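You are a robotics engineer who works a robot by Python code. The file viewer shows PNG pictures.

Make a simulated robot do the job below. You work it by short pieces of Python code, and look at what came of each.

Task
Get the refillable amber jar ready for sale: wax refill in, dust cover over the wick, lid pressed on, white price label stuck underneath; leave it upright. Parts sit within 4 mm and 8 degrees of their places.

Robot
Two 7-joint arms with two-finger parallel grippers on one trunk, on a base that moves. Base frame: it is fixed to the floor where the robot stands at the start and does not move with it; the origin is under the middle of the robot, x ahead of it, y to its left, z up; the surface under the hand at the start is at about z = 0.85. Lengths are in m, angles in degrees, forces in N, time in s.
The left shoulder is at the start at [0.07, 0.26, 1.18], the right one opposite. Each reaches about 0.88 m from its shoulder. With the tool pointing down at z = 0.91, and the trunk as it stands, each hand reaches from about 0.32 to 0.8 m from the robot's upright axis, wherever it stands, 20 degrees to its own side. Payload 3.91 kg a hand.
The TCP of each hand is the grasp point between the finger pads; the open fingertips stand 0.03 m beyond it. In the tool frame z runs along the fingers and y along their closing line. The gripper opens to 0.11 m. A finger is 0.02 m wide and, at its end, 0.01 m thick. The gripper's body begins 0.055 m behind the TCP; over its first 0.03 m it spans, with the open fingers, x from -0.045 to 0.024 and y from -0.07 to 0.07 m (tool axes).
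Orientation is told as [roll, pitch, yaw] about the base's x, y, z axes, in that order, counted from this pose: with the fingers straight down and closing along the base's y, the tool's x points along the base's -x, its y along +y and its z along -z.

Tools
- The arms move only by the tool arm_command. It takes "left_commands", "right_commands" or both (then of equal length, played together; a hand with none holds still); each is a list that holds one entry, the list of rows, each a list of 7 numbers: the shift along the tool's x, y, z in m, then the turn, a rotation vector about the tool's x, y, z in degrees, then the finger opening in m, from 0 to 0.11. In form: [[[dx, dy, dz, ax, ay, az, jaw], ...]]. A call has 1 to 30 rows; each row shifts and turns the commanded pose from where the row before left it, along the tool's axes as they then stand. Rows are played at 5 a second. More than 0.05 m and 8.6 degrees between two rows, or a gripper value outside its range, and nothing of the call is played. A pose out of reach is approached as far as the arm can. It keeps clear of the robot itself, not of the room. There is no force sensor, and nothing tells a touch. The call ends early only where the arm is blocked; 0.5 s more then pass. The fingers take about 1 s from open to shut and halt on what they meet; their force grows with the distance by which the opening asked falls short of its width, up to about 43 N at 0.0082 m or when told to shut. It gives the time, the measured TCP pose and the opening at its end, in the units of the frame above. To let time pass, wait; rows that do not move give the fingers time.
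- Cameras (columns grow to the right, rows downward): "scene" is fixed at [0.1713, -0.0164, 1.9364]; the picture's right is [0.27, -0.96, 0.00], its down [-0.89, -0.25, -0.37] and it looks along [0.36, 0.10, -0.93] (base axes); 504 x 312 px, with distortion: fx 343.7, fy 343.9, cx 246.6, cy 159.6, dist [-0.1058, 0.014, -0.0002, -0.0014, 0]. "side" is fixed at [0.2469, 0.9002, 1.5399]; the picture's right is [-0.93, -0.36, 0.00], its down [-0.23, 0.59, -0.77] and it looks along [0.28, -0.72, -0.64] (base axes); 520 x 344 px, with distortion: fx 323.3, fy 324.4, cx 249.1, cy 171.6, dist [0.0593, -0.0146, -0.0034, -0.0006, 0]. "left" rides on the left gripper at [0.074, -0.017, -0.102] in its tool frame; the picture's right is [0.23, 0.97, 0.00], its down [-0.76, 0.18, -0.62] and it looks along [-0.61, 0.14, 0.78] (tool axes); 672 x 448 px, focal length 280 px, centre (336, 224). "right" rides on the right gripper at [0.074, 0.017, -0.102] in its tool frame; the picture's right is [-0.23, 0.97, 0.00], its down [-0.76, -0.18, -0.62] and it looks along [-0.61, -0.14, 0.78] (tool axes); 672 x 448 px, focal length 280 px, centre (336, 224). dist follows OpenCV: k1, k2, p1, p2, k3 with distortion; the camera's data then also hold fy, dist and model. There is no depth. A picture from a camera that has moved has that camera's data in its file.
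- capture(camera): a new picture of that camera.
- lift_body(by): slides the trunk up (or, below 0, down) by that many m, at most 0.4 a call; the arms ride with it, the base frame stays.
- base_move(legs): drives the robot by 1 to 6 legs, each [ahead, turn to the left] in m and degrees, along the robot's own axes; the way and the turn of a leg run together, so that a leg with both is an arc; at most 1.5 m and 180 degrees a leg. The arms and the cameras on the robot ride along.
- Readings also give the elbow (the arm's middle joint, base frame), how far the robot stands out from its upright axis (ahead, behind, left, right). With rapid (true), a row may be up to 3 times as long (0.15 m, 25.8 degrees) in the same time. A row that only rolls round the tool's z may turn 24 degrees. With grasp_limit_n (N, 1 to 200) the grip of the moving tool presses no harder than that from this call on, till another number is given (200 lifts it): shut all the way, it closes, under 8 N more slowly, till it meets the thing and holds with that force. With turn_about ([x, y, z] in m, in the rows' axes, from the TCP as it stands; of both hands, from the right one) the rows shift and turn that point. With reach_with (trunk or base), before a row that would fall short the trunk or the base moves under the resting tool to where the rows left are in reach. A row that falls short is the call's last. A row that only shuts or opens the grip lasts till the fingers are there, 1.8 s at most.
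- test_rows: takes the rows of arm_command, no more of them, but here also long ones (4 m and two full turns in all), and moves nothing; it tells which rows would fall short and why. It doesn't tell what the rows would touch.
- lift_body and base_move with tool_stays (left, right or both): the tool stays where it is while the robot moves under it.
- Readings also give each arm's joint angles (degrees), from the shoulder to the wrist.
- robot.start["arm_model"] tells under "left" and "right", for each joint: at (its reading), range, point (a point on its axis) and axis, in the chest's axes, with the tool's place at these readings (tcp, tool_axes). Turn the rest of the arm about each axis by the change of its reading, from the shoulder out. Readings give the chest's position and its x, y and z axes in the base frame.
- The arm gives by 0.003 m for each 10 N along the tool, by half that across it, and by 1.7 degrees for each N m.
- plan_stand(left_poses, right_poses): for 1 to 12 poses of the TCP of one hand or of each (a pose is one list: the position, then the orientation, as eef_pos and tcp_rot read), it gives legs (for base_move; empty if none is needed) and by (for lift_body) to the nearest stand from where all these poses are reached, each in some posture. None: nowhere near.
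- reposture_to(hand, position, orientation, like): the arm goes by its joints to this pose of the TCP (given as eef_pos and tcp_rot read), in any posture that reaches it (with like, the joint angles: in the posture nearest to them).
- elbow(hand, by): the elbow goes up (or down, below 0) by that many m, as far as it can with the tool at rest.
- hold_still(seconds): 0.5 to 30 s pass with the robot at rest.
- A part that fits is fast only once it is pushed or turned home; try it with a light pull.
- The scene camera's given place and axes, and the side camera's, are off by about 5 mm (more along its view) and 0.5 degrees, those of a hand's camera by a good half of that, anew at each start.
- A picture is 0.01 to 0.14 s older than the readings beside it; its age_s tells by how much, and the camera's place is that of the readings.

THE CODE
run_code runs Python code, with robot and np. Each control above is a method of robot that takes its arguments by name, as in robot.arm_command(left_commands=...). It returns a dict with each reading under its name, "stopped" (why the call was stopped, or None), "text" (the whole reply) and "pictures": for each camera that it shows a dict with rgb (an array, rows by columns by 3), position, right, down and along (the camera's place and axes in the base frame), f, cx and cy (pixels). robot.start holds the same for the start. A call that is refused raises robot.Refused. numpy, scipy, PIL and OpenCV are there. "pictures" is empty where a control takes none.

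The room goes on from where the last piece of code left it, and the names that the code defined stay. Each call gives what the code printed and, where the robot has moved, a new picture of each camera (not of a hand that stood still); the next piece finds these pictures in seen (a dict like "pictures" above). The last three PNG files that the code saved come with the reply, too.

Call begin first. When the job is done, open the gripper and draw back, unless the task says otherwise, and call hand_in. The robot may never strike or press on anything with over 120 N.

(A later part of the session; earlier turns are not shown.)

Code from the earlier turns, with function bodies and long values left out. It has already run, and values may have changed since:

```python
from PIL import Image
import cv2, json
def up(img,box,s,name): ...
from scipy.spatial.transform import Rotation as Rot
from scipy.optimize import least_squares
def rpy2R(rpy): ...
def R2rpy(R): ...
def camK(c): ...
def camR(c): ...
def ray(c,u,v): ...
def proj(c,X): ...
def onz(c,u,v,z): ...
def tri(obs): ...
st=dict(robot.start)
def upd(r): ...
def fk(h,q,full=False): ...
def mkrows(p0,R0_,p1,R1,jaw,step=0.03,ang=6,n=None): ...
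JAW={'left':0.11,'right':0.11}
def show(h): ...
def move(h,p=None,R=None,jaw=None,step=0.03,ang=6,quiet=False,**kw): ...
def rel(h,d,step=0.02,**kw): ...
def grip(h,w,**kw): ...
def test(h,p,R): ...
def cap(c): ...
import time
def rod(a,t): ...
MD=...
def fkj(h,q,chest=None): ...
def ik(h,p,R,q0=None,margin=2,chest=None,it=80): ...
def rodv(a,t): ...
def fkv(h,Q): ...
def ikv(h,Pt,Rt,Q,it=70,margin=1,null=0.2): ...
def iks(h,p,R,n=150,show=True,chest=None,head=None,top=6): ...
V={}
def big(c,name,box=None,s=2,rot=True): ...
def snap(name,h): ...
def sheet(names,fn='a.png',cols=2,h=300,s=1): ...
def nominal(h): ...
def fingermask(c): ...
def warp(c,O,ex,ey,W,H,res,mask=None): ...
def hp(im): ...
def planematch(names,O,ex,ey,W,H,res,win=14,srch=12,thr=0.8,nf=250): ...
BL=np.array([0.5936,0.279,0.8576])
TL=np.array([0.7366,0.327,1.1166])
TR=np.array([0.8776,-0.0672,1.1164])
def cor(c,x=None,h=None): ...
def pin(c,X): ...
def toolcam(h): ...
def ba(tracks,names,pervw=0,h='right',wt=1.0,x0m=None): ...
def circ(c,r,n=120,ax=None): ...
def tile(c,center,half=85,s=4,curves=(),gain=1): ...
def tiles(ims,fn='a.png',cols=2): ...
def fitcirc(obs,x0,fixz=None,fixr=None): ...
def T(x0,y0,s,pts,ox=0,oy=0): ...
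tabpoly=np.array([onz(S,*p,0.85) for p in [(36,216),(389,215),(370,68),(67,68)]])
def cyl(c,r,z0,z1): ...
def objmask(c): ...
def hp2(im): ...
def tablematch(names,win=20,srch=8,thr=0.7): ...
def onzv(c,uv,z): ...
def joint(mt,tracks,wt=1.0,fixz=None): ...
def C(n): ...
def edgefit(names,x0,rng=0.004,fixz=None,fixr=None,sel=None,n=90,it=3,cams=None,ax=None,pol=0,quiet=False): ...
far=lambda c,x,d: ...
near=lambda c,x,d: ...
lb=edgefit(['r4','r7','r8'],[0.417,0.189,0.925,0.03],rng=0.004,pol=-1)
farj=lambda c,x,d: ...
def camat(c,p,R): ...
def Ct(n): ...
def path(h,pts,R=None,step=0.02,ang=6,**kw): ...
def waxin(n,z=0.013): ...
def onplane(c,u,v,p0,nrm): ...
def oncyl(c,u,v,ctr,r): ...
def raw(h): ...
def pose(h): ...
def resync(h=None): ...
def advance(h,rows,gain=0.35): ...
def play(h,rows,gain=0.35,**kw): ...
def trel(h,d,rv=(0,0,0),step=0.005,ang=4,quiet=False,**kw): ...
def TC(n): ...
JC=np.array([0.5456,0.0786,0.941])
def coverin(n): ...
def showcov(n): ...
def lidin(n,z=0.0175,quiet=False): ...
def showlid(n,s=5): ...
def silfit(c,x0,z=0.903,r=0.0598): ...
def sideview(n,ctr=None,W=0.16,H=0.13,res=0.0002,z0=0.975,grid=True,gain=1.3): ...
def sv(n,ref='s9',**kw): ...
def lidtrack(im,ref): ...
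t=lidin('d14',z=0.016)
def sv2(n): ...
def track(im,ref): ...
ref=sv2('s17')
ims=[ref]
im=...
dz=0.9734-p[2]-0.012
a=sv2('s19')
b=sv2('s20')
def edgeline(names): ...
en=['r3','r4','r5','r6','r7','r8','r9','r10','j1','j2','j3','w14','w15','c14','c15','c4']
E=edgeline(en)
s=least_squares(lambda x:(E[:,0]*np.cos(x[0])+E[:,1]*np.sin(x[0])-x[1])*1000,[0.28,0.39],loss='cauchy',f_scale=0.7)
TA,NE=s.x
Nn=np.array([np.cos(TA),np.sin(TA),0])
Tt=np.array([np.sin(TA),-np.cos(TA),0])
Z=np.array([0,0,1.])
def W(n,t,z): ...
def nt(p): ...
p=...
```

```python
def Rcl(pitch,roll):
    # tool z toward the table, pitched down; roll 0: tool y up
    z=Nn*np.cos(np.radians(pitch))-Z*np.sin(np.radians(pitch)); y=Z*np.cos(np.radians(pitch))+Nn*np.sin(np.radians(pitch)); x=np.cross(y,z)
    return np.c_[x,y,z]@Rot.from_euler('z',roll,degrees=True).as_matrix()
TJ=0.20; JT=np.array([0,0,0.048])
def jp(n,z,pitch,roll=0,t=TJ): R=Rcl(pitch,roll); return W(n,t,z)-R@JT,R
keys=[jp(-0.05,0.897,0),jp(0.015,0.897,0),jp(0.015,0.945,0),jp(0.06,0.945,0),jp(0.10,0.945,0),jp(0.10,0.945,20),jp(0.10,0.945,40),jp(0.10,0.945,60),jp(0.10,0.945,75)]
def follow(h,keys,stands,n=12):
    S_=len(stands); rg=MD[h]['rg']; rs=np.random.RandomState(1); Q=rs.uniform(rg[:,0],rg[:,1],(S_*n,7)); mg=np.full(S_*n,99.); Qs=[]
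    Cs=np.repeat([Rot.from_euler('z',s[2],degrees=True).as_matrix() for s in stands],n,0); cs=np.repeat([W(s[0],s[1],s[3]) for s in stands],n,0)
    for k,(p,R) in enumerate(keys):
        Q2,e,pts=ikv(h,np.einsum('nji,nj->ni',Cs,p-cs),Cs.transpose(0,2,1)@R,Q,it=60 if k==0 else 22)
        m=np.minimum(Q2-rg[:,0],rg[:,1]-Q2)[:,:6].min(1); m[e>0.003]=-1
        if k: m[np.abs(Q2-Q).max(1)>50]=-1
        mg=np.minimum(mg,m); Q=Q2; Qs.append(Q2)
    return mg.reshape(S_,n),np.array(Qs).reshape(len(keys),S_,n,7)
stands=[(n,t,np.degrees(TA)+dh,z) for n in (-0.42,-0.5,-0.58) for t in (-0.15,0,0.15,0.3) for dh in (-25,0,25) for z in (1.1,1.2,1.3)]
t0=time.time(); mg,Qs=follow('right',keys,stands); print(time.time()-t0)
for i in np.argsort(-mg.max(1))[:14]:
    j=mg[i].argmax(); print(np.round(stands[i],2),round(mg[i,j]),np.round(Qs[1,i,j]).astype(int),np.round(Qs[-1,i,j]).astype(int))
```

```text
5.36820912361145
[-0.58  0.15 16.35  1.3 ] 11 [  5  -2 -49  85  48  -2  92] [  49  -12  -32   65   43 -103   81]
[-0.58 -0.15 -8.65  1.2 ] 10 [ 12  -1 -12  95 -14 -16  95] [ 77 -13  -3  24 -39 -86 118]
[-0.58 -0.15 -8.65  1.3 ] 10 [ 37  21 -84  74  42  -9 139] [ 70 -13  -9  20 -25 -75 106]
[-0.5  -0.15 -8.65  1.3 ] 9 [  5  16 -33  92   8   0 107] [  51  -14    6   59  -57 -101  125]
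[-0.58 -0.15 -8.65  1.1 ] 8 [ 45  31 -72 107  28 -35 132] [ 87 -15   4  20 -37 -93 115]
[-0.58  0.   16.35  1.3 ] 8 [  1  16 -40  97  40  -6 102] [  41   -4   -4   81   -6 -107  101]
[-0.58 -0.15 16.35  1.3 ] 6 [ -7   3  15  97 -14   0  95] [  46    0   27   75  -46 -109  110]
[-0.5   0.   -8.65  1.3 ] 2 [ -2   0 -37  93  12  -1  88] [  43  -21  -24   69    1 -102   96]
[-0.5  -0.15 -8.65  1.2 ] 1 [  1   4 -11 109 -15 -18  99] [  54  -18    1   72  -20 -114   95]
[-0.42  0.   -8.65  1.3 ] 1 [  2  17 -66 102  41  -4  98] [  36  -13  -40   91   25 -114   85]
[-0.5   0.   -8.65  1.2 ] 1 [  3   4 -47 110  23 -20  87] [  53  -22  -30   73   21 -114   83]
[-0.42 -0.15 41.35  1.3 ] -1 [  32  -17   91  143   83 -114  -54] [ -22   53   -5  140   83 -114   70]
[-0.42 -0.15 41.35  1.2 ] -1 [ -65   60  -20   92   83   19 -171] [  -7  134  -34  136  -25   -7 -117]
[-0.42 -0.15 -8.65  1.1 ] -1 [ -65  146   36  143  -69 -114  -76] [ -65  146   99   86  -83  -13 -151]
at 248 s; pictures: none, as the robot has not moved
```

```python
keys=[jp(-0.05,0.897,0),jp(0.015,0.897,0),jp(0.015,0.94,0),jp(0.05,0.94,0),jp(0.08,0.94,0),jp(0.08,0.94,20),jp(0.08,0.94,40),jp(0.08,0.94,60),jp(0.08,0.94,78)]
for h,ts,dhs in [('right',(-0.25,-0.15,-0.05,0.05,0.15),(-20,0,20)),('left',(0.25,0.35,0.45,0.55),(-20,0,20))]:
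    stands=[(n,t,np.degrees(TA)+dh,z) for n in (-0.52,-0.58,-0.64) for t in ts for dh in dhs for z in (1.0,1.1,1.2,1.3)]
    mg,Qs=follow(h,keys,stands,n=24); print(h)
    for i in np.argsort(-mg.max(1))[:12]:
        j=mg[i].argmax(); print(np.round(stands[i],2),round(mg[i,j]),np.round(Qs[1,i,j]).astype(int),np.round(Qs[-1,i,j]).astype(int))
```

```text
right
[-0.58 -0.25 -3.65  1.3 ] 21 [ 13   6   4  74 -25   4  93] [ 69   1  -3  23 -39 -79 110]
[-0.58 -0.15 -3.65  1.3 ] 18 [ 33  27 -81  78  45 -10 137] [ 66  -5  -7  31 -55 -81 134]
[-0.64 -0.25 16.35  1.3 ] 17 [  6  10  26  80 -27   3  96] [ 60  19  15  38 -56 -89 121]
[-0.64 -0.15 16.35  1.3 ] 16 [  3  24 -19  88  17  -1 114] [ 56   8  19  51 -57 -99 128]
[-0.64  0.05 16.35  1.3 ] 15 [  4  -1 -23  86  23  -1  90] [  51   -7  -13   61   14 -100   90]
[-0.64 -0.05 16.35  1.3 ] 13 [ 15  26 -55  87  47 -12 120] [  52   -1   11   59  -43 -102  124]
[-0.58 -0.15 -3.65  1.2 ] 10 [ 17  21 -38 100  13 -17 113] [  68  -11   11   43  -52 -104  125]
[-0.58 -0.25 -3.65  1.2 ] 9 [ 14   5   7  92 -29 -13 101] [ 76   0   6  26 -51 -91 118]
[-0.52 -0.25 -3.65  1.3 ] 8 [  5   4  13  84 -33   1  92] [  56   -2   17   51  -63 -101  122]
[-0.58 -0.05 -3.65  1.3 ] 8 [ 26  16 -73  80  44 -11 122] [ 59 -15  -7  42 -44 -91 130]
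[-0.52 -0.15 -3.65  1.3 ] 8 [ -1   2  -4  93 -16  -1  92] [  48  -13   10   67  -46 -107  115]
[-0.64  0.15 16.35  1.3 ] 8 [ 17  -1 -55  73  52  -6 103] [ 55 -15 -18  49  17 -95  96]
left
[-0.58  0.55 36.35  1.3 ] 18 [ 13  14 -33  82  10   1 -71] [ 66  -5  -7  31 -54 -82 -47]
[-0.64  0.55 16.35  1.3 ] 16 [  1  10   4  88  -4   1 -80] [ 55   8  19  52 -55 -99 -54]
[-0.64  0.35 16.35  1.3 ] 15 [  6   2 -30  86  29  -2 -85] [  51   -7  -11   61   10 -100  -86]
[-0.64  0.45 16.35  1.3 ] 13 [ 17  27 -57  86  49 -12 -59] [  53   -1   13   57  -51 -102  -49]
[-0.58  0.55 36.35  1.2 ] 10 [ 13  15 -26 100   4 -17 -72] [  69  -11   11   41  -55 -103  -53]
[-0.58  0.45 36.35  1.3 ] 9 [ 29  17 -80  80  49 -13 -55] [ 63 -14 -10  36 -53 -86 -40]
[-0.64  0.25 16.35  1.3 ] 8 [ 17  -1 -55  73  53  -7 -77] [ 55 -15 -18  49  16 -95 -83]
[-0.52  0.55 36.35  1.3 ] 8 [  0   9 -15  93  -5   0 -82] [  48  -13   12   66  -50 -107  -63]
[-0.64  0.25 16.35  1.2 ] 8 [ 17  -1 -50  93  51 -19 -94] [  64  -15  -24   51   37 -107  -99]
[-0.58  0.55 16.35  1.3 ] 7 [ -7  22 -13  97  15   0 -69] [ 85  37 -92  70 -74  -8  32]
[-0.58  0.25 16.35  1.3 ] 7 [  7  -1 -51  84  51  -3 -87] [  48  -11  -35   67   45 -108 -100]
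[-0.52  0.45 36.35  1.3 ] 7 [ -3   1 -24  94   4  -1 -90] [  42  -16  -11   74  -13 -107  -79]
at 248 s; pictures: none, as the robot has not moved
```

```python
x=edgefit(None,[JC[0],JC[1],0.9428,0.0492],rng=0.003,sel=far,fixr=0.0492,fixz=0.9428,cams=[C('d16')])
path('left',[[0.54,0.12,1.06],[0.52,0.46,1.08]],R=[0,0,-90],step=0.03)
j0=nt(x[:3]); print(j0, 'dispenser corner',nt(onz(C('r3'),507,139,0.925)))
u=np.array([0.06-j0[0],TJ-j0[1]]); Lp=np.linalg.norm(u); u/=Lp; uw=u[0]*Nn+u[1]*Tt; psi=np.degrees(np.arctan2(uw[1],uw[0])); print(u,Lp,psi)
resync('right')
path('right',[([0.56,-0.10,1.02],[0,-50,88]),([0.56,-0.12,1.07],[0,0,120]),([0.56,-0.10,1.07],[0,0,180]),([0.56,-0.02,1.06],[0,0,psi])],step=0.025,ang=8)
ps=W(j0[0],j0[1],0)-uw*0.070
move('right',ps+[0,0,1.0],[0,0,psi],jaw=0.06); snap('p1','right')
test('right',ps+[0,0,0.897],[0,0,psi])
```

```text
[0.5458 0.0802 0.9428 0.0492] n [54] med mm 0.32
left [0.5163 0.4601 1.0785] [0.2, -0.1, -89.9] w 0.1103 q [139.7, 49.7, -129.7, 116.4, -77.5, 27.1, 50.9] t 251.5
[0.1588 0.0767 0.9428] dispenser corner [ 0.1568 -0.0244  0.925 ]
[-0.6253  0.7804] 0.1580107585492166 -112.35203248529375
right [ 0.5597 -0.0191  1.0627] [0.2, 0.4, -112.5] w 0.1102 q [128.1, 14.7, -109.9, 120.4, -62.7, 26.7, -43.7] t 257.6
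right [0.5722 0.1452 1.0008] [0.0, 0.2, -112.5] w 0.0603 q [118.8, -10.7, -112.2, 92.0, -60.9, 27.1, -45.2] t 259.4
every row is in reach
at 259 s; pictures: scene, right, left, side
```

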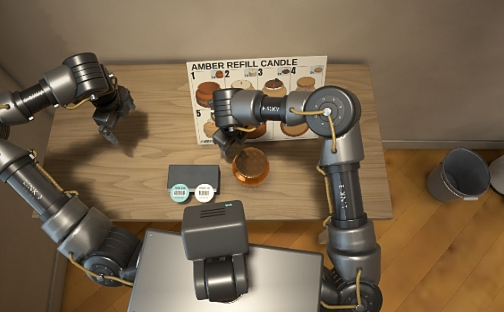

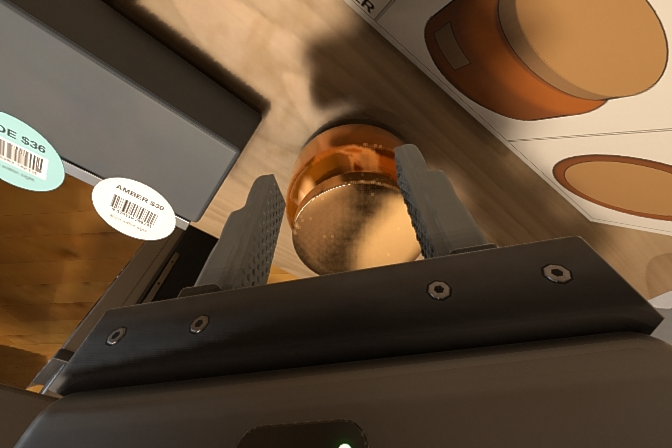

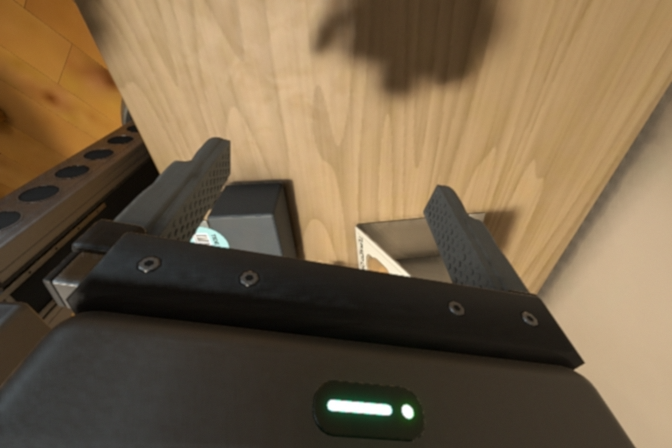

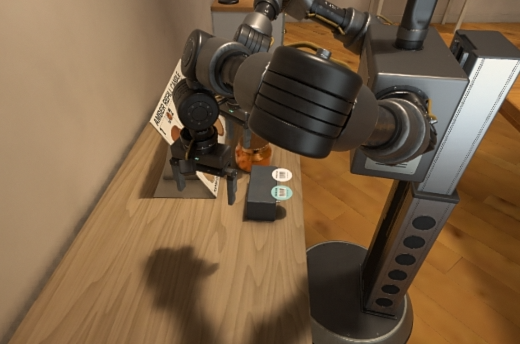

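```python
move('right',ps+[0,0,0.897],[0,0,psi],step=0.012); snap('p2','right')
rel('right',uw*0.038,step=0.004); snap('p3','right')
sheet(['p2','p3'])
```

```text
right [0.5719 0.1463 0.897 ] [0.0, 0.2, -112.4] w 0.0603 q [107.2, -13.2, -118.4, 90.4, -57.3, 16.4, -45.3] t 261.5
right [0.5588 0.1126 0.8977] [0.0, 0.2, -112.5] w 0.0603 q [108.4, -8.6, -118.2, 100.0, -56.4, 12.7, -41.6] t 264.0
at 264 s; pictures: scene, right, side, a.png
```

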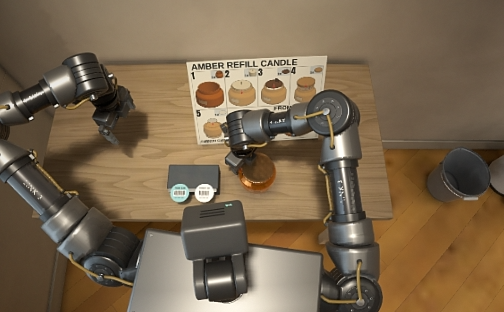

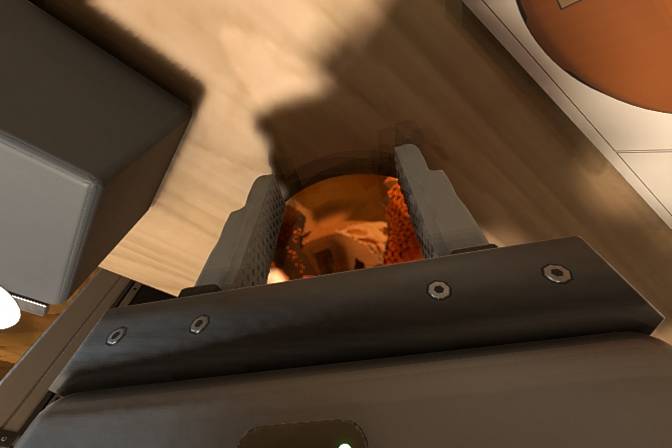

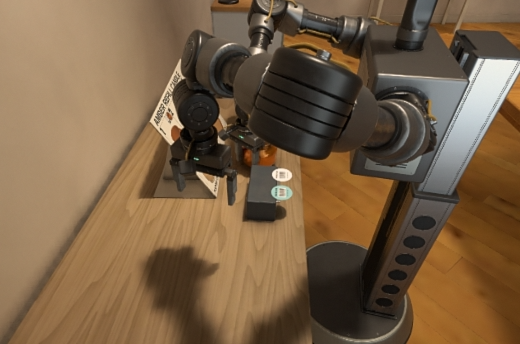

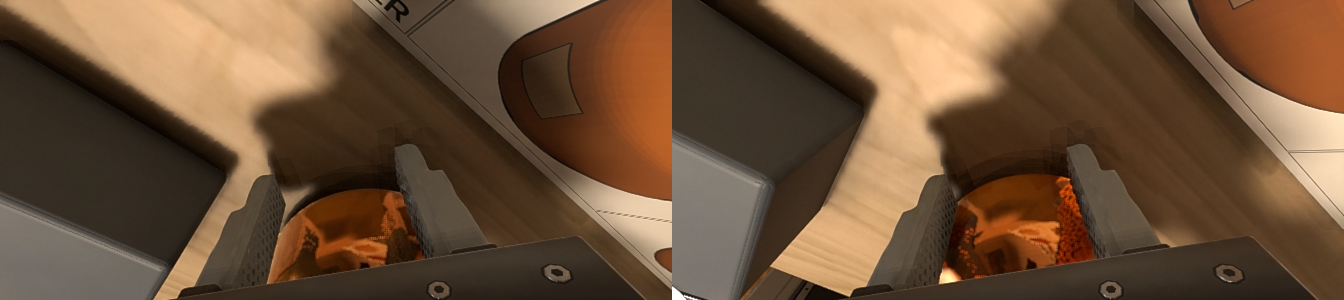

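```python
pe=W(0.06,TJ,0.897)-uw*0.0618
test('right',pe,[0,0,psi])
move('right',pe,[0,0,psi],step=0.006)
rel('right',-uw*0.008,step=0.004)
rel('right',[0,0,0.10],step=0.02)
move('right',W(0.085,TJ,1.01),[0,0,-163.65],jaw=0.11,ang=8); snap('p4','right')
x=edgefit(None,np.r_[W(0.06,TJ,0.9428),0.0492],rng=0.006,sel=far,fixr=0.0492,fixz=0.9428,cams=[C('p4')],it=4); print(nt(x[:3]))
tiles([tile(C('p4'),x[:3],half=130,s=4,curves=[circ(x[:3],0.0492,90),[W(0,t,0.85) for t in np.linspace(0.05,0.35,60)]])],cols=1)
```

```text
every row is in reach
right [ 0.5094 -0.0087  0.8968] [0.1, 0.3, -112.5] w 0.0603 q [109.9, 5.1, -119.9, 127.3, -56.1, -0.2, -32.4] t 268.7
right [ 0.5107 -0.0019  0.8964] [0.0, 0.1, -112.4] w 0.0602 q [109.7, 4.4, -119.6, 125.8, -56.1, 0.6, -33.0] t 269.6
right [ 0.5109 -0.002   0.9981] [0.0, 0.3, -112.5] w 0.0602 q [122.5, 8.5, -111.8, 128.4, -57.4, 15.2, -31.1] t 271.1
right [ 0.5098 -0.059   1.0092] [0.4, 0.0, -163.6] w 0.11 q [125.0, 17.1, -112.5, 135.6, -58.8, 15.8, 17.8] t 273.0
[ 0.4841 -0.0659  0.9428  0.0492] n [54] med mm 0.39
[0.0584 0.1995 0.9428]
at 273 s; pictures: scene, right, side, a.png
```

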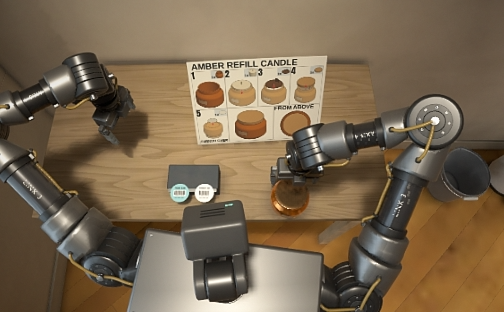

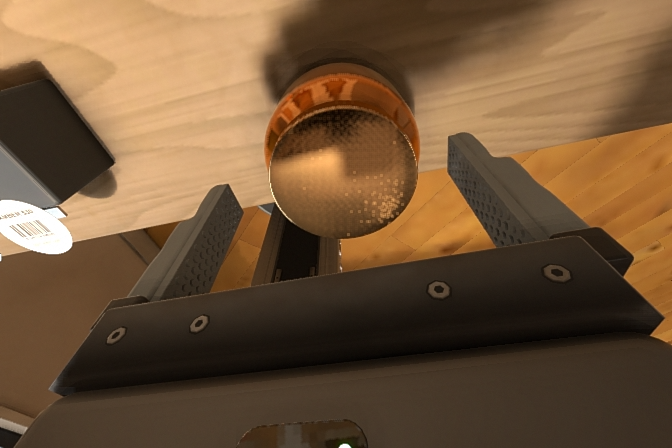

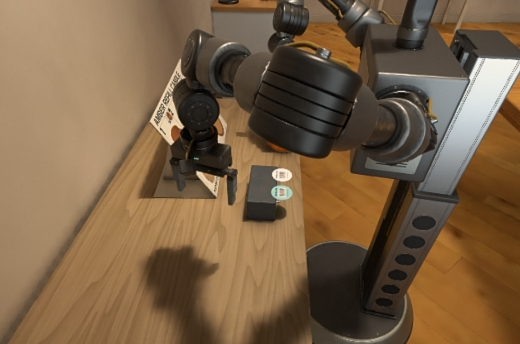

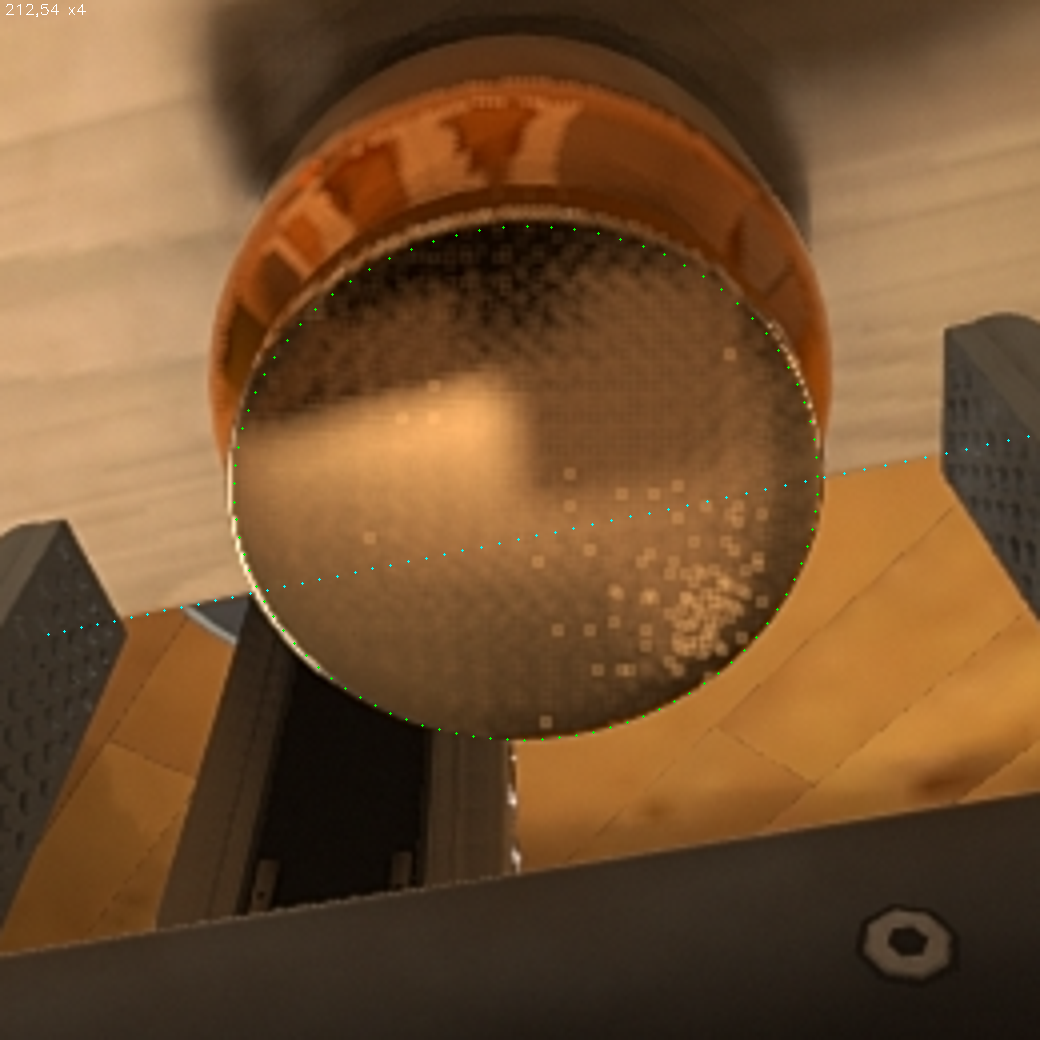

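```python
move('right',[0.58,-0.25,1.10],[0,-20,-180],ang=8); snap('b1','right')
move('left',[0.56,0.48,1.12],[0,-20,-165],ang=8); snap('b2','left')
ims=[]
for n in ['b1','b2']:
    im=V[n]['rgb'].copy(); c=C(n)
    for ctr in [W(-0.45,0,0),W(-0.65,-0.1,0)]:
        for p in pin(c,circ(ctr,0.30)): cv2.circle(im,(int(p[0]),int(p[1])),1,(0,255,0),-1)
    ims.append(im[:330])
Image.fromarray(np.vstack(ims)).resize((1344,1320),Image.BICUBIC).save('a.png')
```

```text
right [ 0.5786 -0.2496  1.1015] [-0.2, -20.3, -180.0] w 0.11 q [140.2, 37.6, -134.8, 111.7, -75.7, 50.6, -22.7] t 275.1
  off command by [-4.3 -1.3 -4.4] mm [ 1.2 -1.2  5.9] deg
clock: 277.6
left_eef_pos: [0.5557, 0.4787, 1.1156]
left_tcp_rot: [-0.8, -18.5, -158.8]
left_gripper_width: 0.1103
left_joint angles: [137.0, 29.9, -147.8, 85.1, -82.8, 55.4, -47.2]
left_elbow: [0.3827, 0.4924, 1.404]
left hand out of reach, approached as far as the arm can: row 10 (row 10: joint 3, 5 at its end (1 is at the shoulder); short by 0.006 m and 6.0 degrees)
right_eef_pos: [0.5788, -0.2495, 1.1012]
right_tcp_rot: [0.0, -20.2, -179.8]
right_gripper_width: 0.11
right_joint angles: [140.3, 37.4, -134.8, 111.7, -75.8, 50.7, -22.8]
right_elbow: [0.4765, -0.4103, 1.4074]
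left joints allow a turn about the tool's z of: [120.0, -220.0]
trunk travel left (down, up): [-0.69, 0.25]
robot x, y, heading: [0.1303, 0.0174, 7.9]
stands out: [0.613, 0.284, 0.516, 0.553]
chest position: [0.1273, 0.0182, 1.1779]
chest axes: [[0.9902, 0.14, 0.0], [-0.14, 0.9902, -0.0001], [0.0, 0.0001, 1.0]]
left [0.5557 0.4787 1.1156] [-0.8, -18.5, -158.8] w 0.1103 q [137.0, 29.9, -147.8, 85.1, -82.8, 55.4, -47.2] t 277.6
at 278 s; pictures: scene, right, left, side, a.png
```

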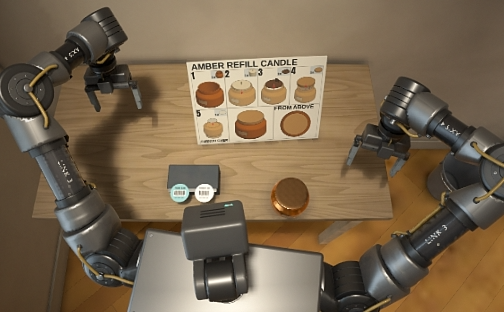

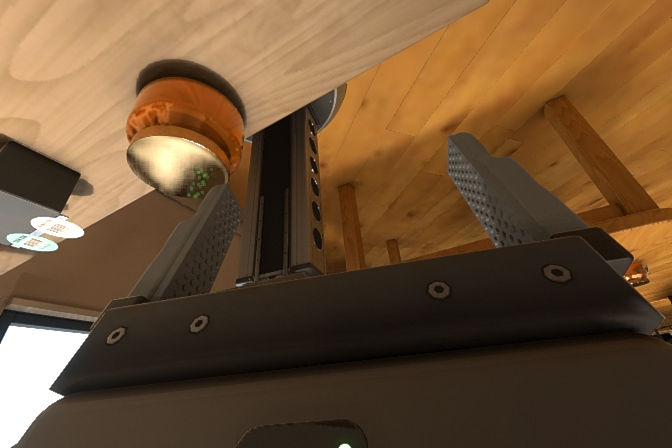

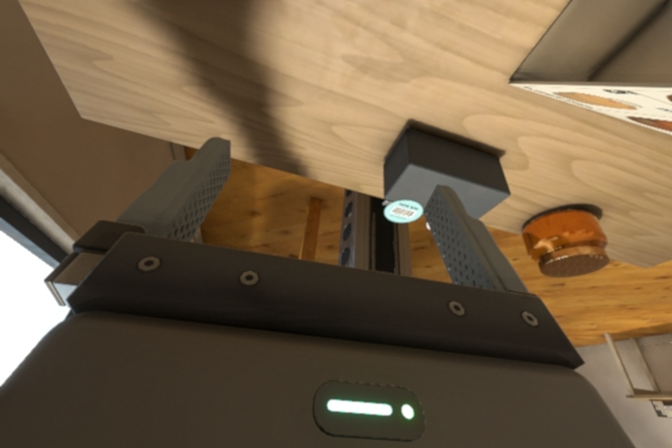

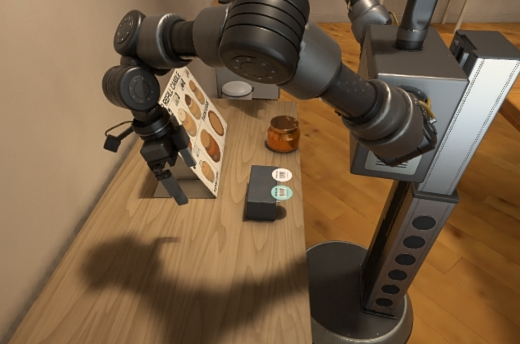

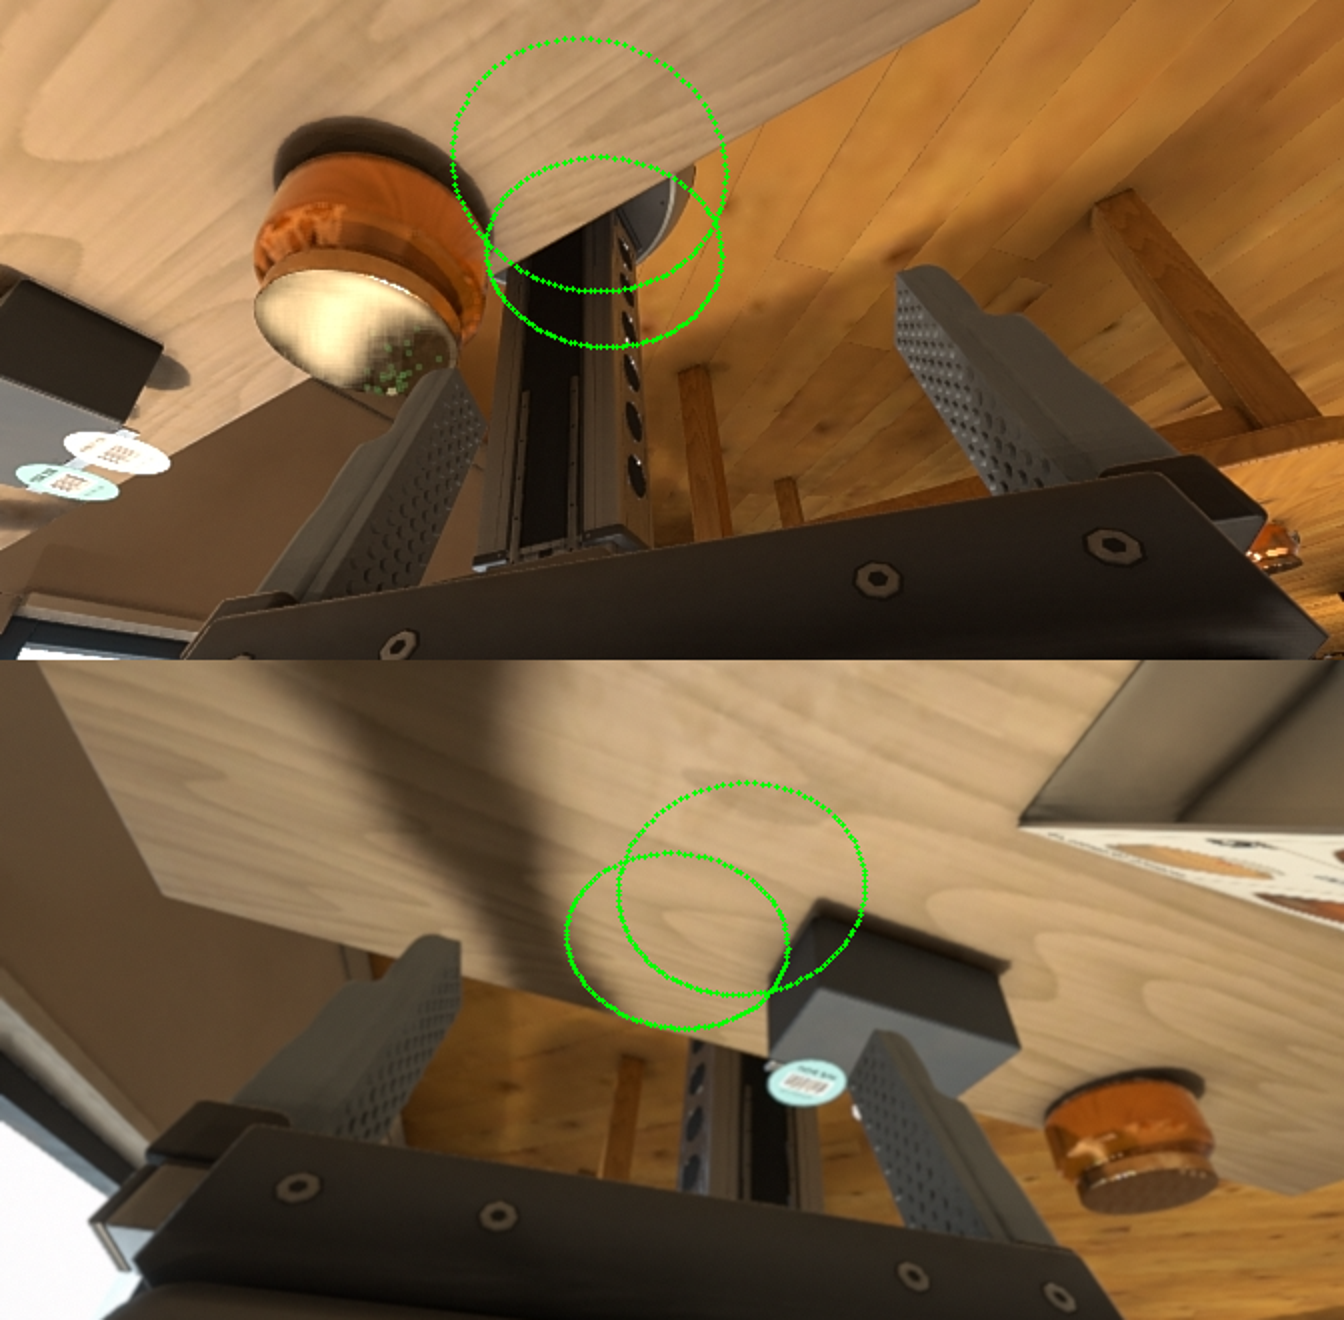

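```python
c=C('b1')
for q in [(347,184),(556,99),(392,240)]: p=onz(c,*q,0); print(p,nt(p))
p=onz(C('b2'),316,199,0); print('b2',p,nt(p))
for z in (0.70,0.75,0.8):
    print(z,[nt(onz(c,*q,z))[:2] for q in [(600,235),(671,222),(490,247)]])
print(np.vstack([nt(np.array(st['chest position']))]))
```

```text
[-0.7447 -0.124   0.    ] [-1.137  -0.0906  0.    ]
[-0.4147 -1.2445  0.    ] [-1.1358  1.0774  0.    ]
[-1.6555 -0.3779  0.    ] [-2.0824 -0.1035  0.    ]
b2 [-0.7529 -0.1098  0.    ] [-1.1409 -0.1066  0.    ]
0.7 [array([-1.2064,  0.9457]), array([-1.2519,  1.1781]), array([-1.0325,  0.5432])]
0.75 [array([-1.0572,  0.8926]), array([-1.0979,  1.1002]), array([-0.9019,  0.533 ])]
0.8 [array([-0.9081,  0.8394]), array([-0.9439,  1.0222]), array([-0.7713,  0.5228])]
[[-0.2602  0.0184  1.1779]]
at 278 s; pictures: none, as the robot has not moved
```

```python
c=C('r9'); print('wall',[nt(onz(c,*q,0))[:2] for q in [(422,246),(465,241)]])
move('left',[0.55,0.42,1.12],[0,0,-120],ang=8)
move('right',[0.58,-0.15,1.08],[0,0,-163.65],ang=8)
r=upd(robot.base_move(legs=[[-0.15,0]])); resync(); print(st['robot x, y, heading'],st['stands out'])
PSI=np.degrees(TA)-180
move('right',W(0.07,TJ,1.01),[0,0,PSI],ang=8); snap('p5','right')
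def jar_vs_edge(n,g,z=0.9428,r=0.0492,rng=0.005):
    x=edgefit(None,np.r_[W(g[0],g[1],z),r],rng=rng,sel=far,fixr=r,fixz=z,cams=[Ct(n)],it=4,quiet=True); j=nt(x[:3])
    c=Ct(n); img=cv2.GaussianBlur(c['rgb'].astype(np.float32),(0,0),0.6); m=fingermask(c); es=[]
    for t in np.r_[np.linspace(-0.16,-0.085,16),np.linspace(0.085,0.16,16)]+j[1]:
        X=np.array([W(a,t,0.85) for a in np.linspace(-0.008,0.008,65)]); uv=pin(c,X).astype(np.float32)
        if uv.min()<2 or uv[:,0].max()>669 or uv[:,1].max()>445 or not m[uv[:,1].astype(int),uv[:,0].astype(int)].all(): continue
        pr=cv2.remap(img,uv[None,:,0],uv[None,:,1],cv2.INTER_CUBIC)[0]; i=np.linalg.norm(np.gradient(pr,axis=0),axis=1).argmax(); es.append(nt(X[i])[0])
    print('jar',j,'edge n',np.round(np.percentile(es,[25,50,75]),4) if es else None,len(es))
    tiles([tile(c,x[:3],half=150,s=3,curves=[circ(x[:3],r,90),[W(0,t,0.85) for t in np.linspace(0.0,0.4,80)]])],cols=1)
    return j
j=jar_vs_edge('p5',(0.0595,TJ))
```

```text
wall [array([-0.2258, -0.9577]), array([-0.4643, -0.956 ])]
left [0.5488 0.4201 1.1207] [0.4, 0.0, -120.2] w 0.1103 q [141.4, 40.5, -129.0, 110.3, -75.2, 33.8, 22.9] t 279.3
right [ 0.5805 -0.1497  1.078 ] [0.0, -0.2, -163.7] w 0.11 q [137.3, 31.8, -122.3, 126.2, -63.0, 29.0, -8.3] t 280.5
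[-0.0195, -0.0045, 8.0] [0.536, 0.284, 0.569, 0.515]
right [ 0.4932 -0.0623  1.0094] [-0.1, -0.1, -163.8] w 0.11 q [123.0, 14.4, -122.5, 106.8, -58.7, 24.2, -8.3] t 284.1
jar [0.0592 0.2012 0.9428] edge n [0.0007 0.0009 0.0013] 12
at 284 s; pictures: scene, right, left, side, a.png
```

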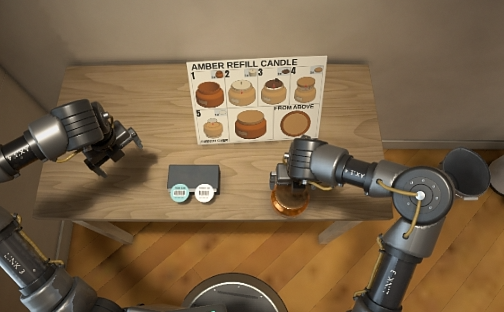

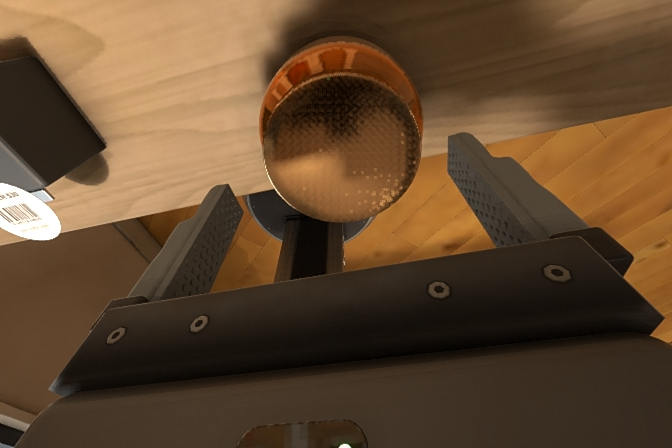

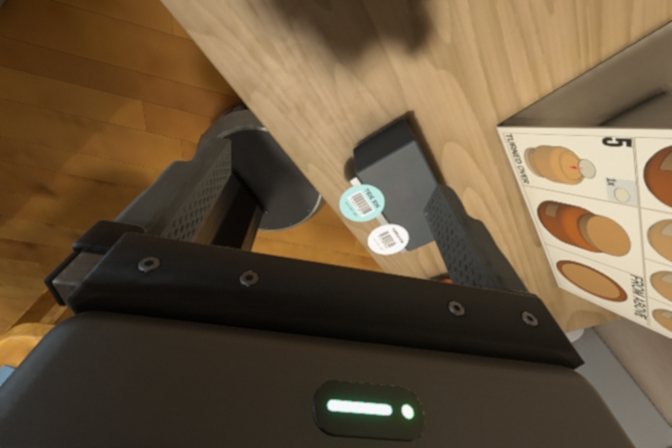

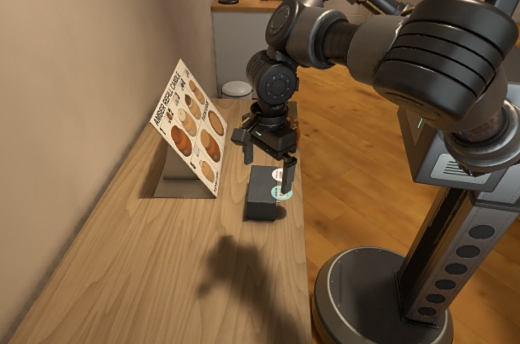

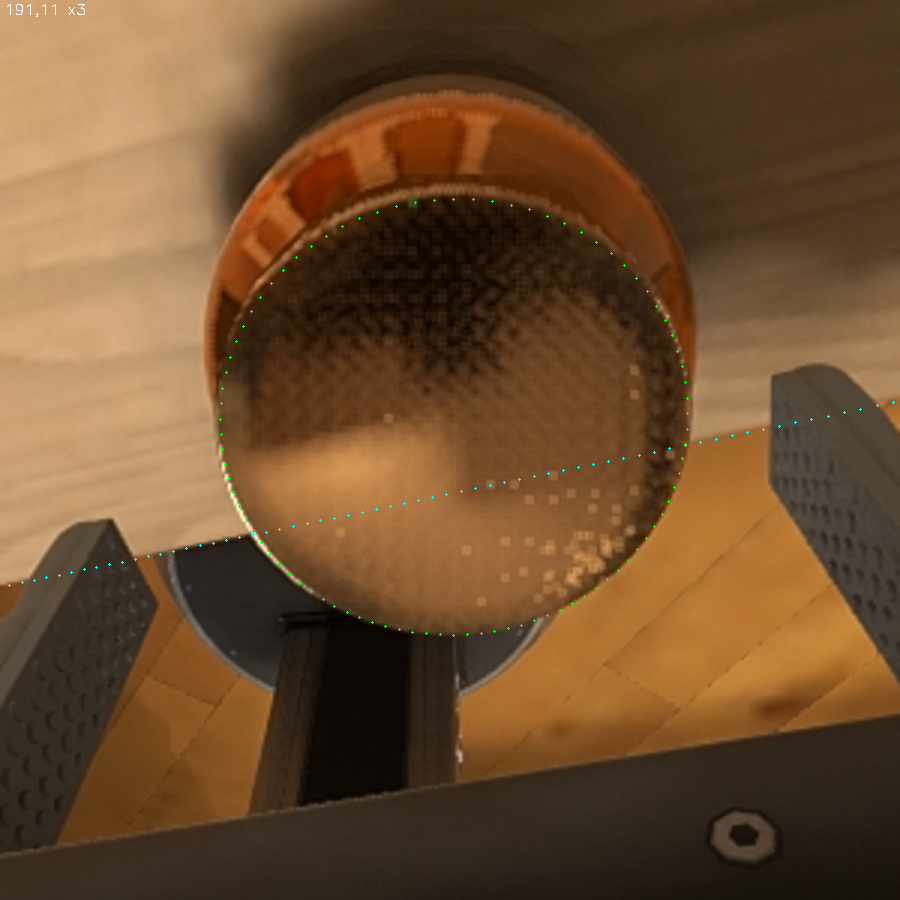

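```python
move('right',W(0.13,TJ+0.001,1.0),[0,0,PSI],jaw=0.06)
move('right',W(0.13,TJ+0.001,0.896),[0,0,PSI],step=0.012)
move('right',W(0.0800,TJ+0.001,0.896),[0,0,PSI],step=0.003)
rel('right',Nn*0.012,step=0.004)
rel('right',[0,0,0.11],step=0.015)
move('right',W(0.03,TJ,1.01),[0,0,PSI],jaw=0.11); snap('p6','right')
j=jar_vs_edge('p6',(0.017,TJ))
```

```text
right [ 0.5519 -0.0456  1.0006] [-0.1, 0.0, -163.3] w 0.0595 q [119.5, 9.6, -125.9, 90.9, -59.0, 28.7, -18.8] t 285.4
right [ 0.5511 -0.0479  0.8957] [-0.1, 0.0, -163.3] w 0.0595 q [107.3, 9.5, -126.6, 89.2, -56.5, 17.6, -19.4] t 287.7
right [ 0.5054 -0.0616  0.8972] [-0.2, 0.0, -163.7] w 0.0596 q [108.3, 13.4, -124.2, 102.1, -57.4, 11.5, -11.7] t 291.4
right [ 0.5157 -0.0585  0.8964] [-0.2, -0.1, -163.7] w 0.0595 q [107.9, 12.7, -124.5, 98.9, -57.4, 12.9, -13.6] t 292.3
right [ 0.5162 -0.0595  1.0059] [-0.2, 0.0, -163.7] w 0.0595 q [119.4, 14.1, -120.1, 100.6, -62.9, 24.1, -13.6] t 294.2
right [ 0.4567 -0.0747  1.0091] [-0.2, 0.1, -163.7] w 0.1098 q [122.1, 18.1, -117.2, 116.0, -62.1, 20.2, -2.6] t 295.3
jar [0.0177 0.1999 0.9428] edge n [-0.001  -0.0007 -0.0007] 32
at 295 s; pictures: scene, right, side, a.png
```

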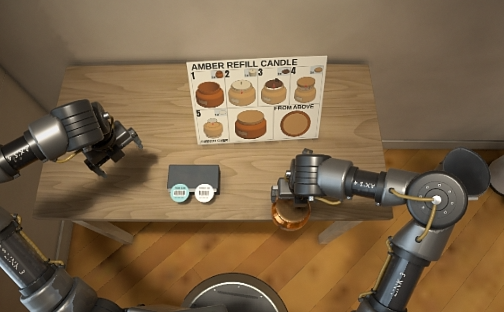

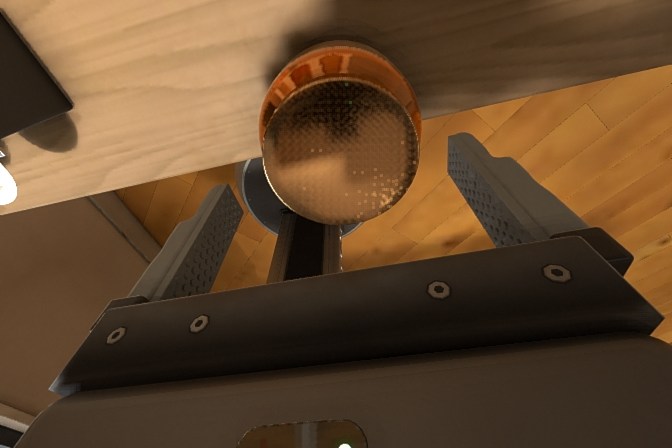

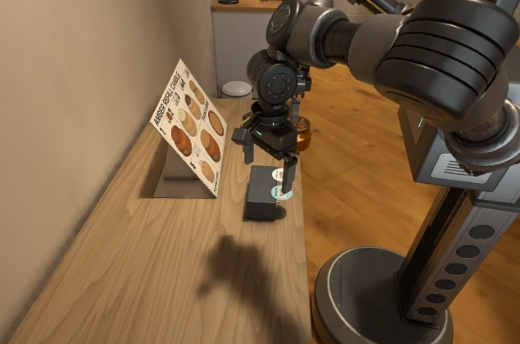

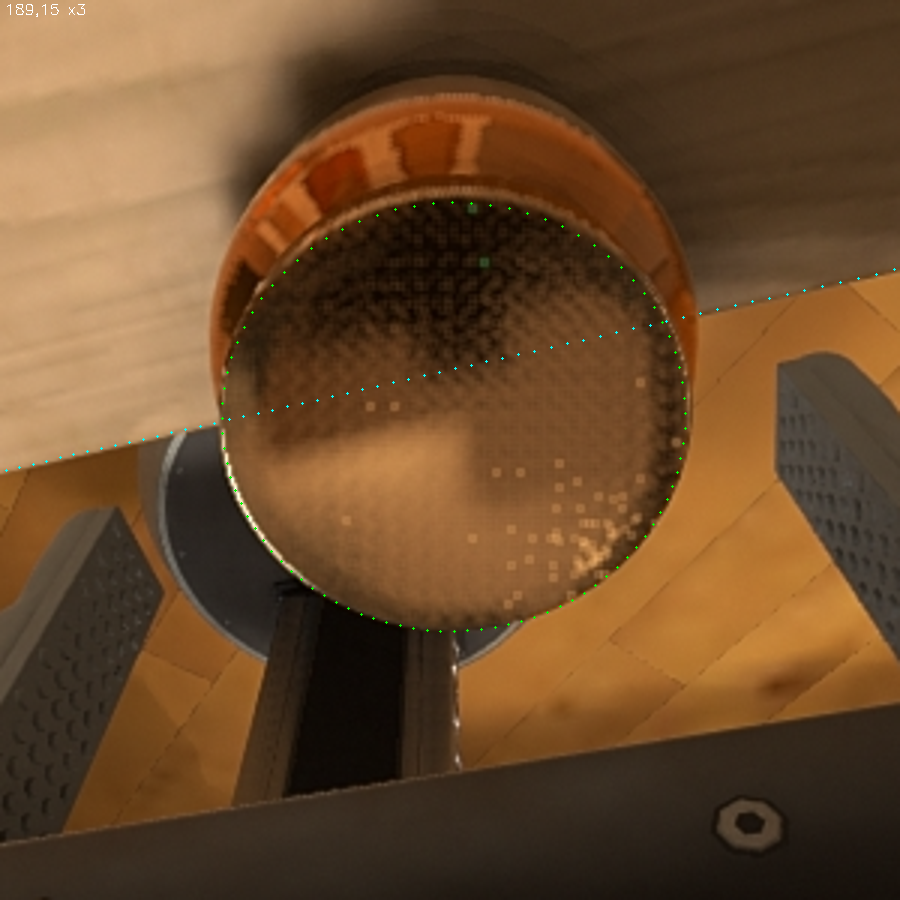

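```python
r=upd(robot.lift_body(by=0.14)); print(st['chest position'])
r=upd(robot.base_move(legs=[[0,-30],[-0.245,0],[0,20]])); resync(); print(st['robot x, y, heading'],st['stands out'],nt(np.array(st['chest position'])))
show('left');show('right')
for roll in (0,180):
    p,R=jp(-0.12,0.95,0,roll); iks('right',p,R)
    p,R=jp(0.08,0.94,78,roll); iks('right',p,R)
```

```text
[-0.021, -0.0032, 1.3182]
[-0.2456, 0.0888, -2.3] [0.565, 0.284, 0.57, 0.421] [-0.6005 -0.1544  1.3193]
left [0.2394 0.4107 1.2584] [0.5, -0.3, -130.5] w 0.1103 q [141.4, 40.6, -128.9, 110.1, -75.5, 34.0, 22.5] t 302.5
right [ 0.2108 -0.0643  1.1508] [-0.1, 0.2, -173.9] w 0.1098 q [122.3, 18.0, -117.2, 115.9, -62.1, 20.6, -2.6] t 302.5
right [ 0.267 -0.13   0.95 ] [ 90.   0. -74.]
    [15, 39, -68, 106, 46, -11, 120] m 38 elbow [-0.11 -0.4   1.02]
    [-1, 29, -38, 107, 22, -6, 111] m 37 elbow [-0.18 -0.34  0.98]
    [-10, 8, -4, 108, -13, -6, 98] m 31 elbow [-0.22 -0.22  0.94]
right [ 0.495 -0.063  0.987] [ 12.   0. -74.]
    [66, -5, -8, 27, -39, -78, 119] m 18 elbow [ 0.17 -0.15  1.19]
    [59, -10, -4, 39, -1, -87, 83] m 13 elbow [ 0.15 -0.12  1.16]
    [62, -14, -2, 33, 30, -83, 55] m 9 elbow [ 0.15 -0.1   1.18]
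    [87, -10, -146, 19, -46, 43, -143] m 1 elbow [ 0.18 -0.1   1.27]
right [ 0.267 -0.13   0.95 ] [-90.   0. 106.]
    [13, 39, -65, 106, 44, -10, -60] m 38 elbow [-0.11 -0.39  1.02]
    [-3, 27, -34, 107, 18, -6, -70] m 37 elbow [-0.18 -0.33  0.97]
    [-10, 8, -4, 108, -13, -6, -82] m 31 elbow [-0.22 -0.22  0.94]
right [ 0.495 -0.063  0.987] [-12.   0. 106.]
    [65, -5, -7, 28, -37, -80, -63] m 18 elbow [ 0.17 -0.15  1.19]
    [59, -9, -4, 39, -5, -87, -93] m 14 elbow [ 0.15 -0.12  1.16]
    [62, -14, -3, 34, 27, -84, -123] m 9 elbow [ 0.15 -0.1   1.17]
    [87, -10, -146, 19, -46, 43, 37] m 1 elbow [ 0.18 -0.1   1.27]
at 302 s; pictures: scene, right, left, side
```

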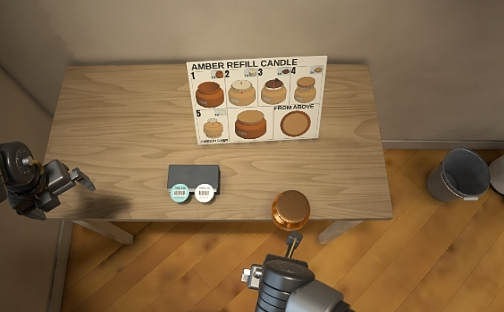

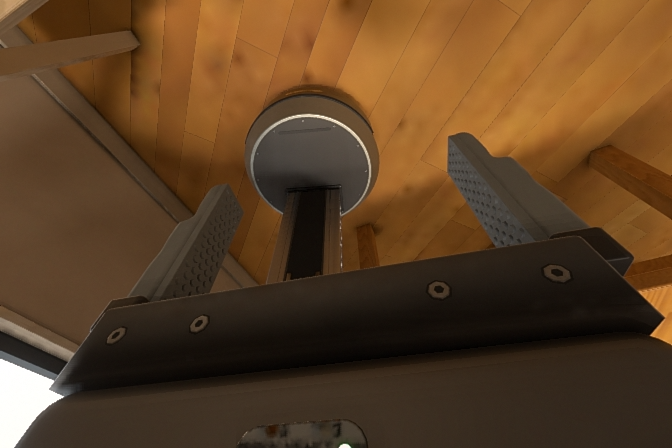

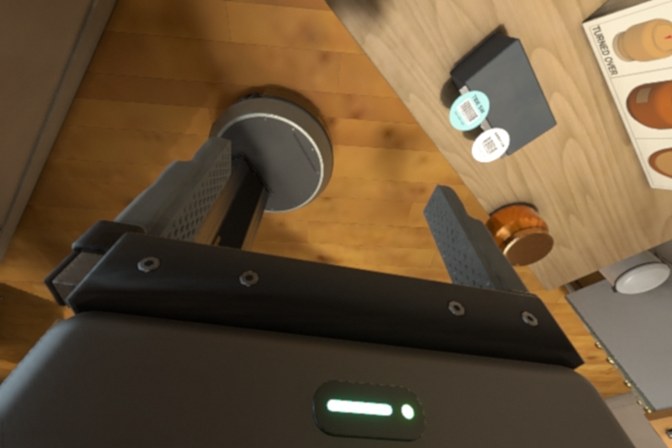

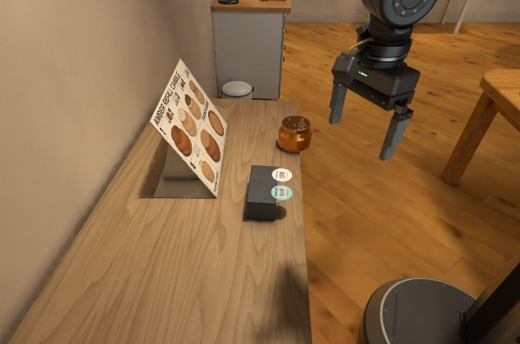

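```python
R=Rcl(0,0); p=W(-0.22,0.22,1.08)
qs=iks('right',p,R); q=min(qs,key=lambda q:np.abs(q-np.array([15,25,-35,115,15,-30,110])).sum()); print(q)
r=upd(robot.reposture_to(hand='right',position=[float(a) for a in p],orientation=[float(a) for a in R2rpy(R)],like=[float(a) for a in q])); resync(); show('right')
def testpath(h,poses):
    p0,R0_=pose(h); rows=[]
    for p,R in poses: rows+=mkrows(p0,R0_,p,R,JAW[h],n=1); p0,R0_=p,R
    print(robot.test_rows(**{h+'_commands':[rows]})['text'])
full=[jp(-0.08,0.897,0),jp(0.018,0.897,0),jp(0.018,0.94,0),jp(0.085,0.94,0)]+[jp(0.085,0.94,a) for a in (20,40,60,80)]+[jp(0.085,0.94,80,-a) for a in (45,90,135,180)]+[jp(0.085,0.94,a,-180) for a in (60,40,20,0)]+[jp(0.018,0.94,0,-180),jp(0.018,0.897,0,-180),jp(-0.08,0.897,0,-180)]
testpath('right',full)
```

```text
right [ 0.223 -0.164  1.08 ] [ 90.   0. -74.]
    [-11, 27, -12, 134, 0, -26, 114] m 10 elbow [-0.23 -0.34  0.98]
    [1, 45, -42, 134, 31, -26, 113] m 10 elbow [-0.17 -0.43  1.04]
    [-9, 0, 18, 134, -41, -26, 115] m 10 elbow [-0.22 -0.19  0.94]
    [20, 54, -73, 134, 53, -26, 112] m 10 elbow [-0.11 -0.46  1.09]
[  0.5853  45.4014 -41.5251 133.7035  30.5018 -25.9432 112.9599]
Traceback (most recent call last):
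  File "code67", line 4, in <module>
    r=upd(robot.reposture_to(hand='right',position=[float(a) for a in p],orientation=[float(a) for a in R2rpy(R)],like=[float(a) for a in q])); resync(); show('right')
          ~~~~~~~~~~~~~~~~~~^^^^^^^^^^^^^^^^^^^^^^^^^^^^^^^^^^^^^^^^^^^^^^^^^^^^^^^^^^^^^^^^^^^^^^^^^^^^^^^^^^^^^^^^^^^^^^^^^^^^^^^^^^^^^^^^^
Refused: it found no way there; nothing moved
at 302 s; pictures: scene, side
```

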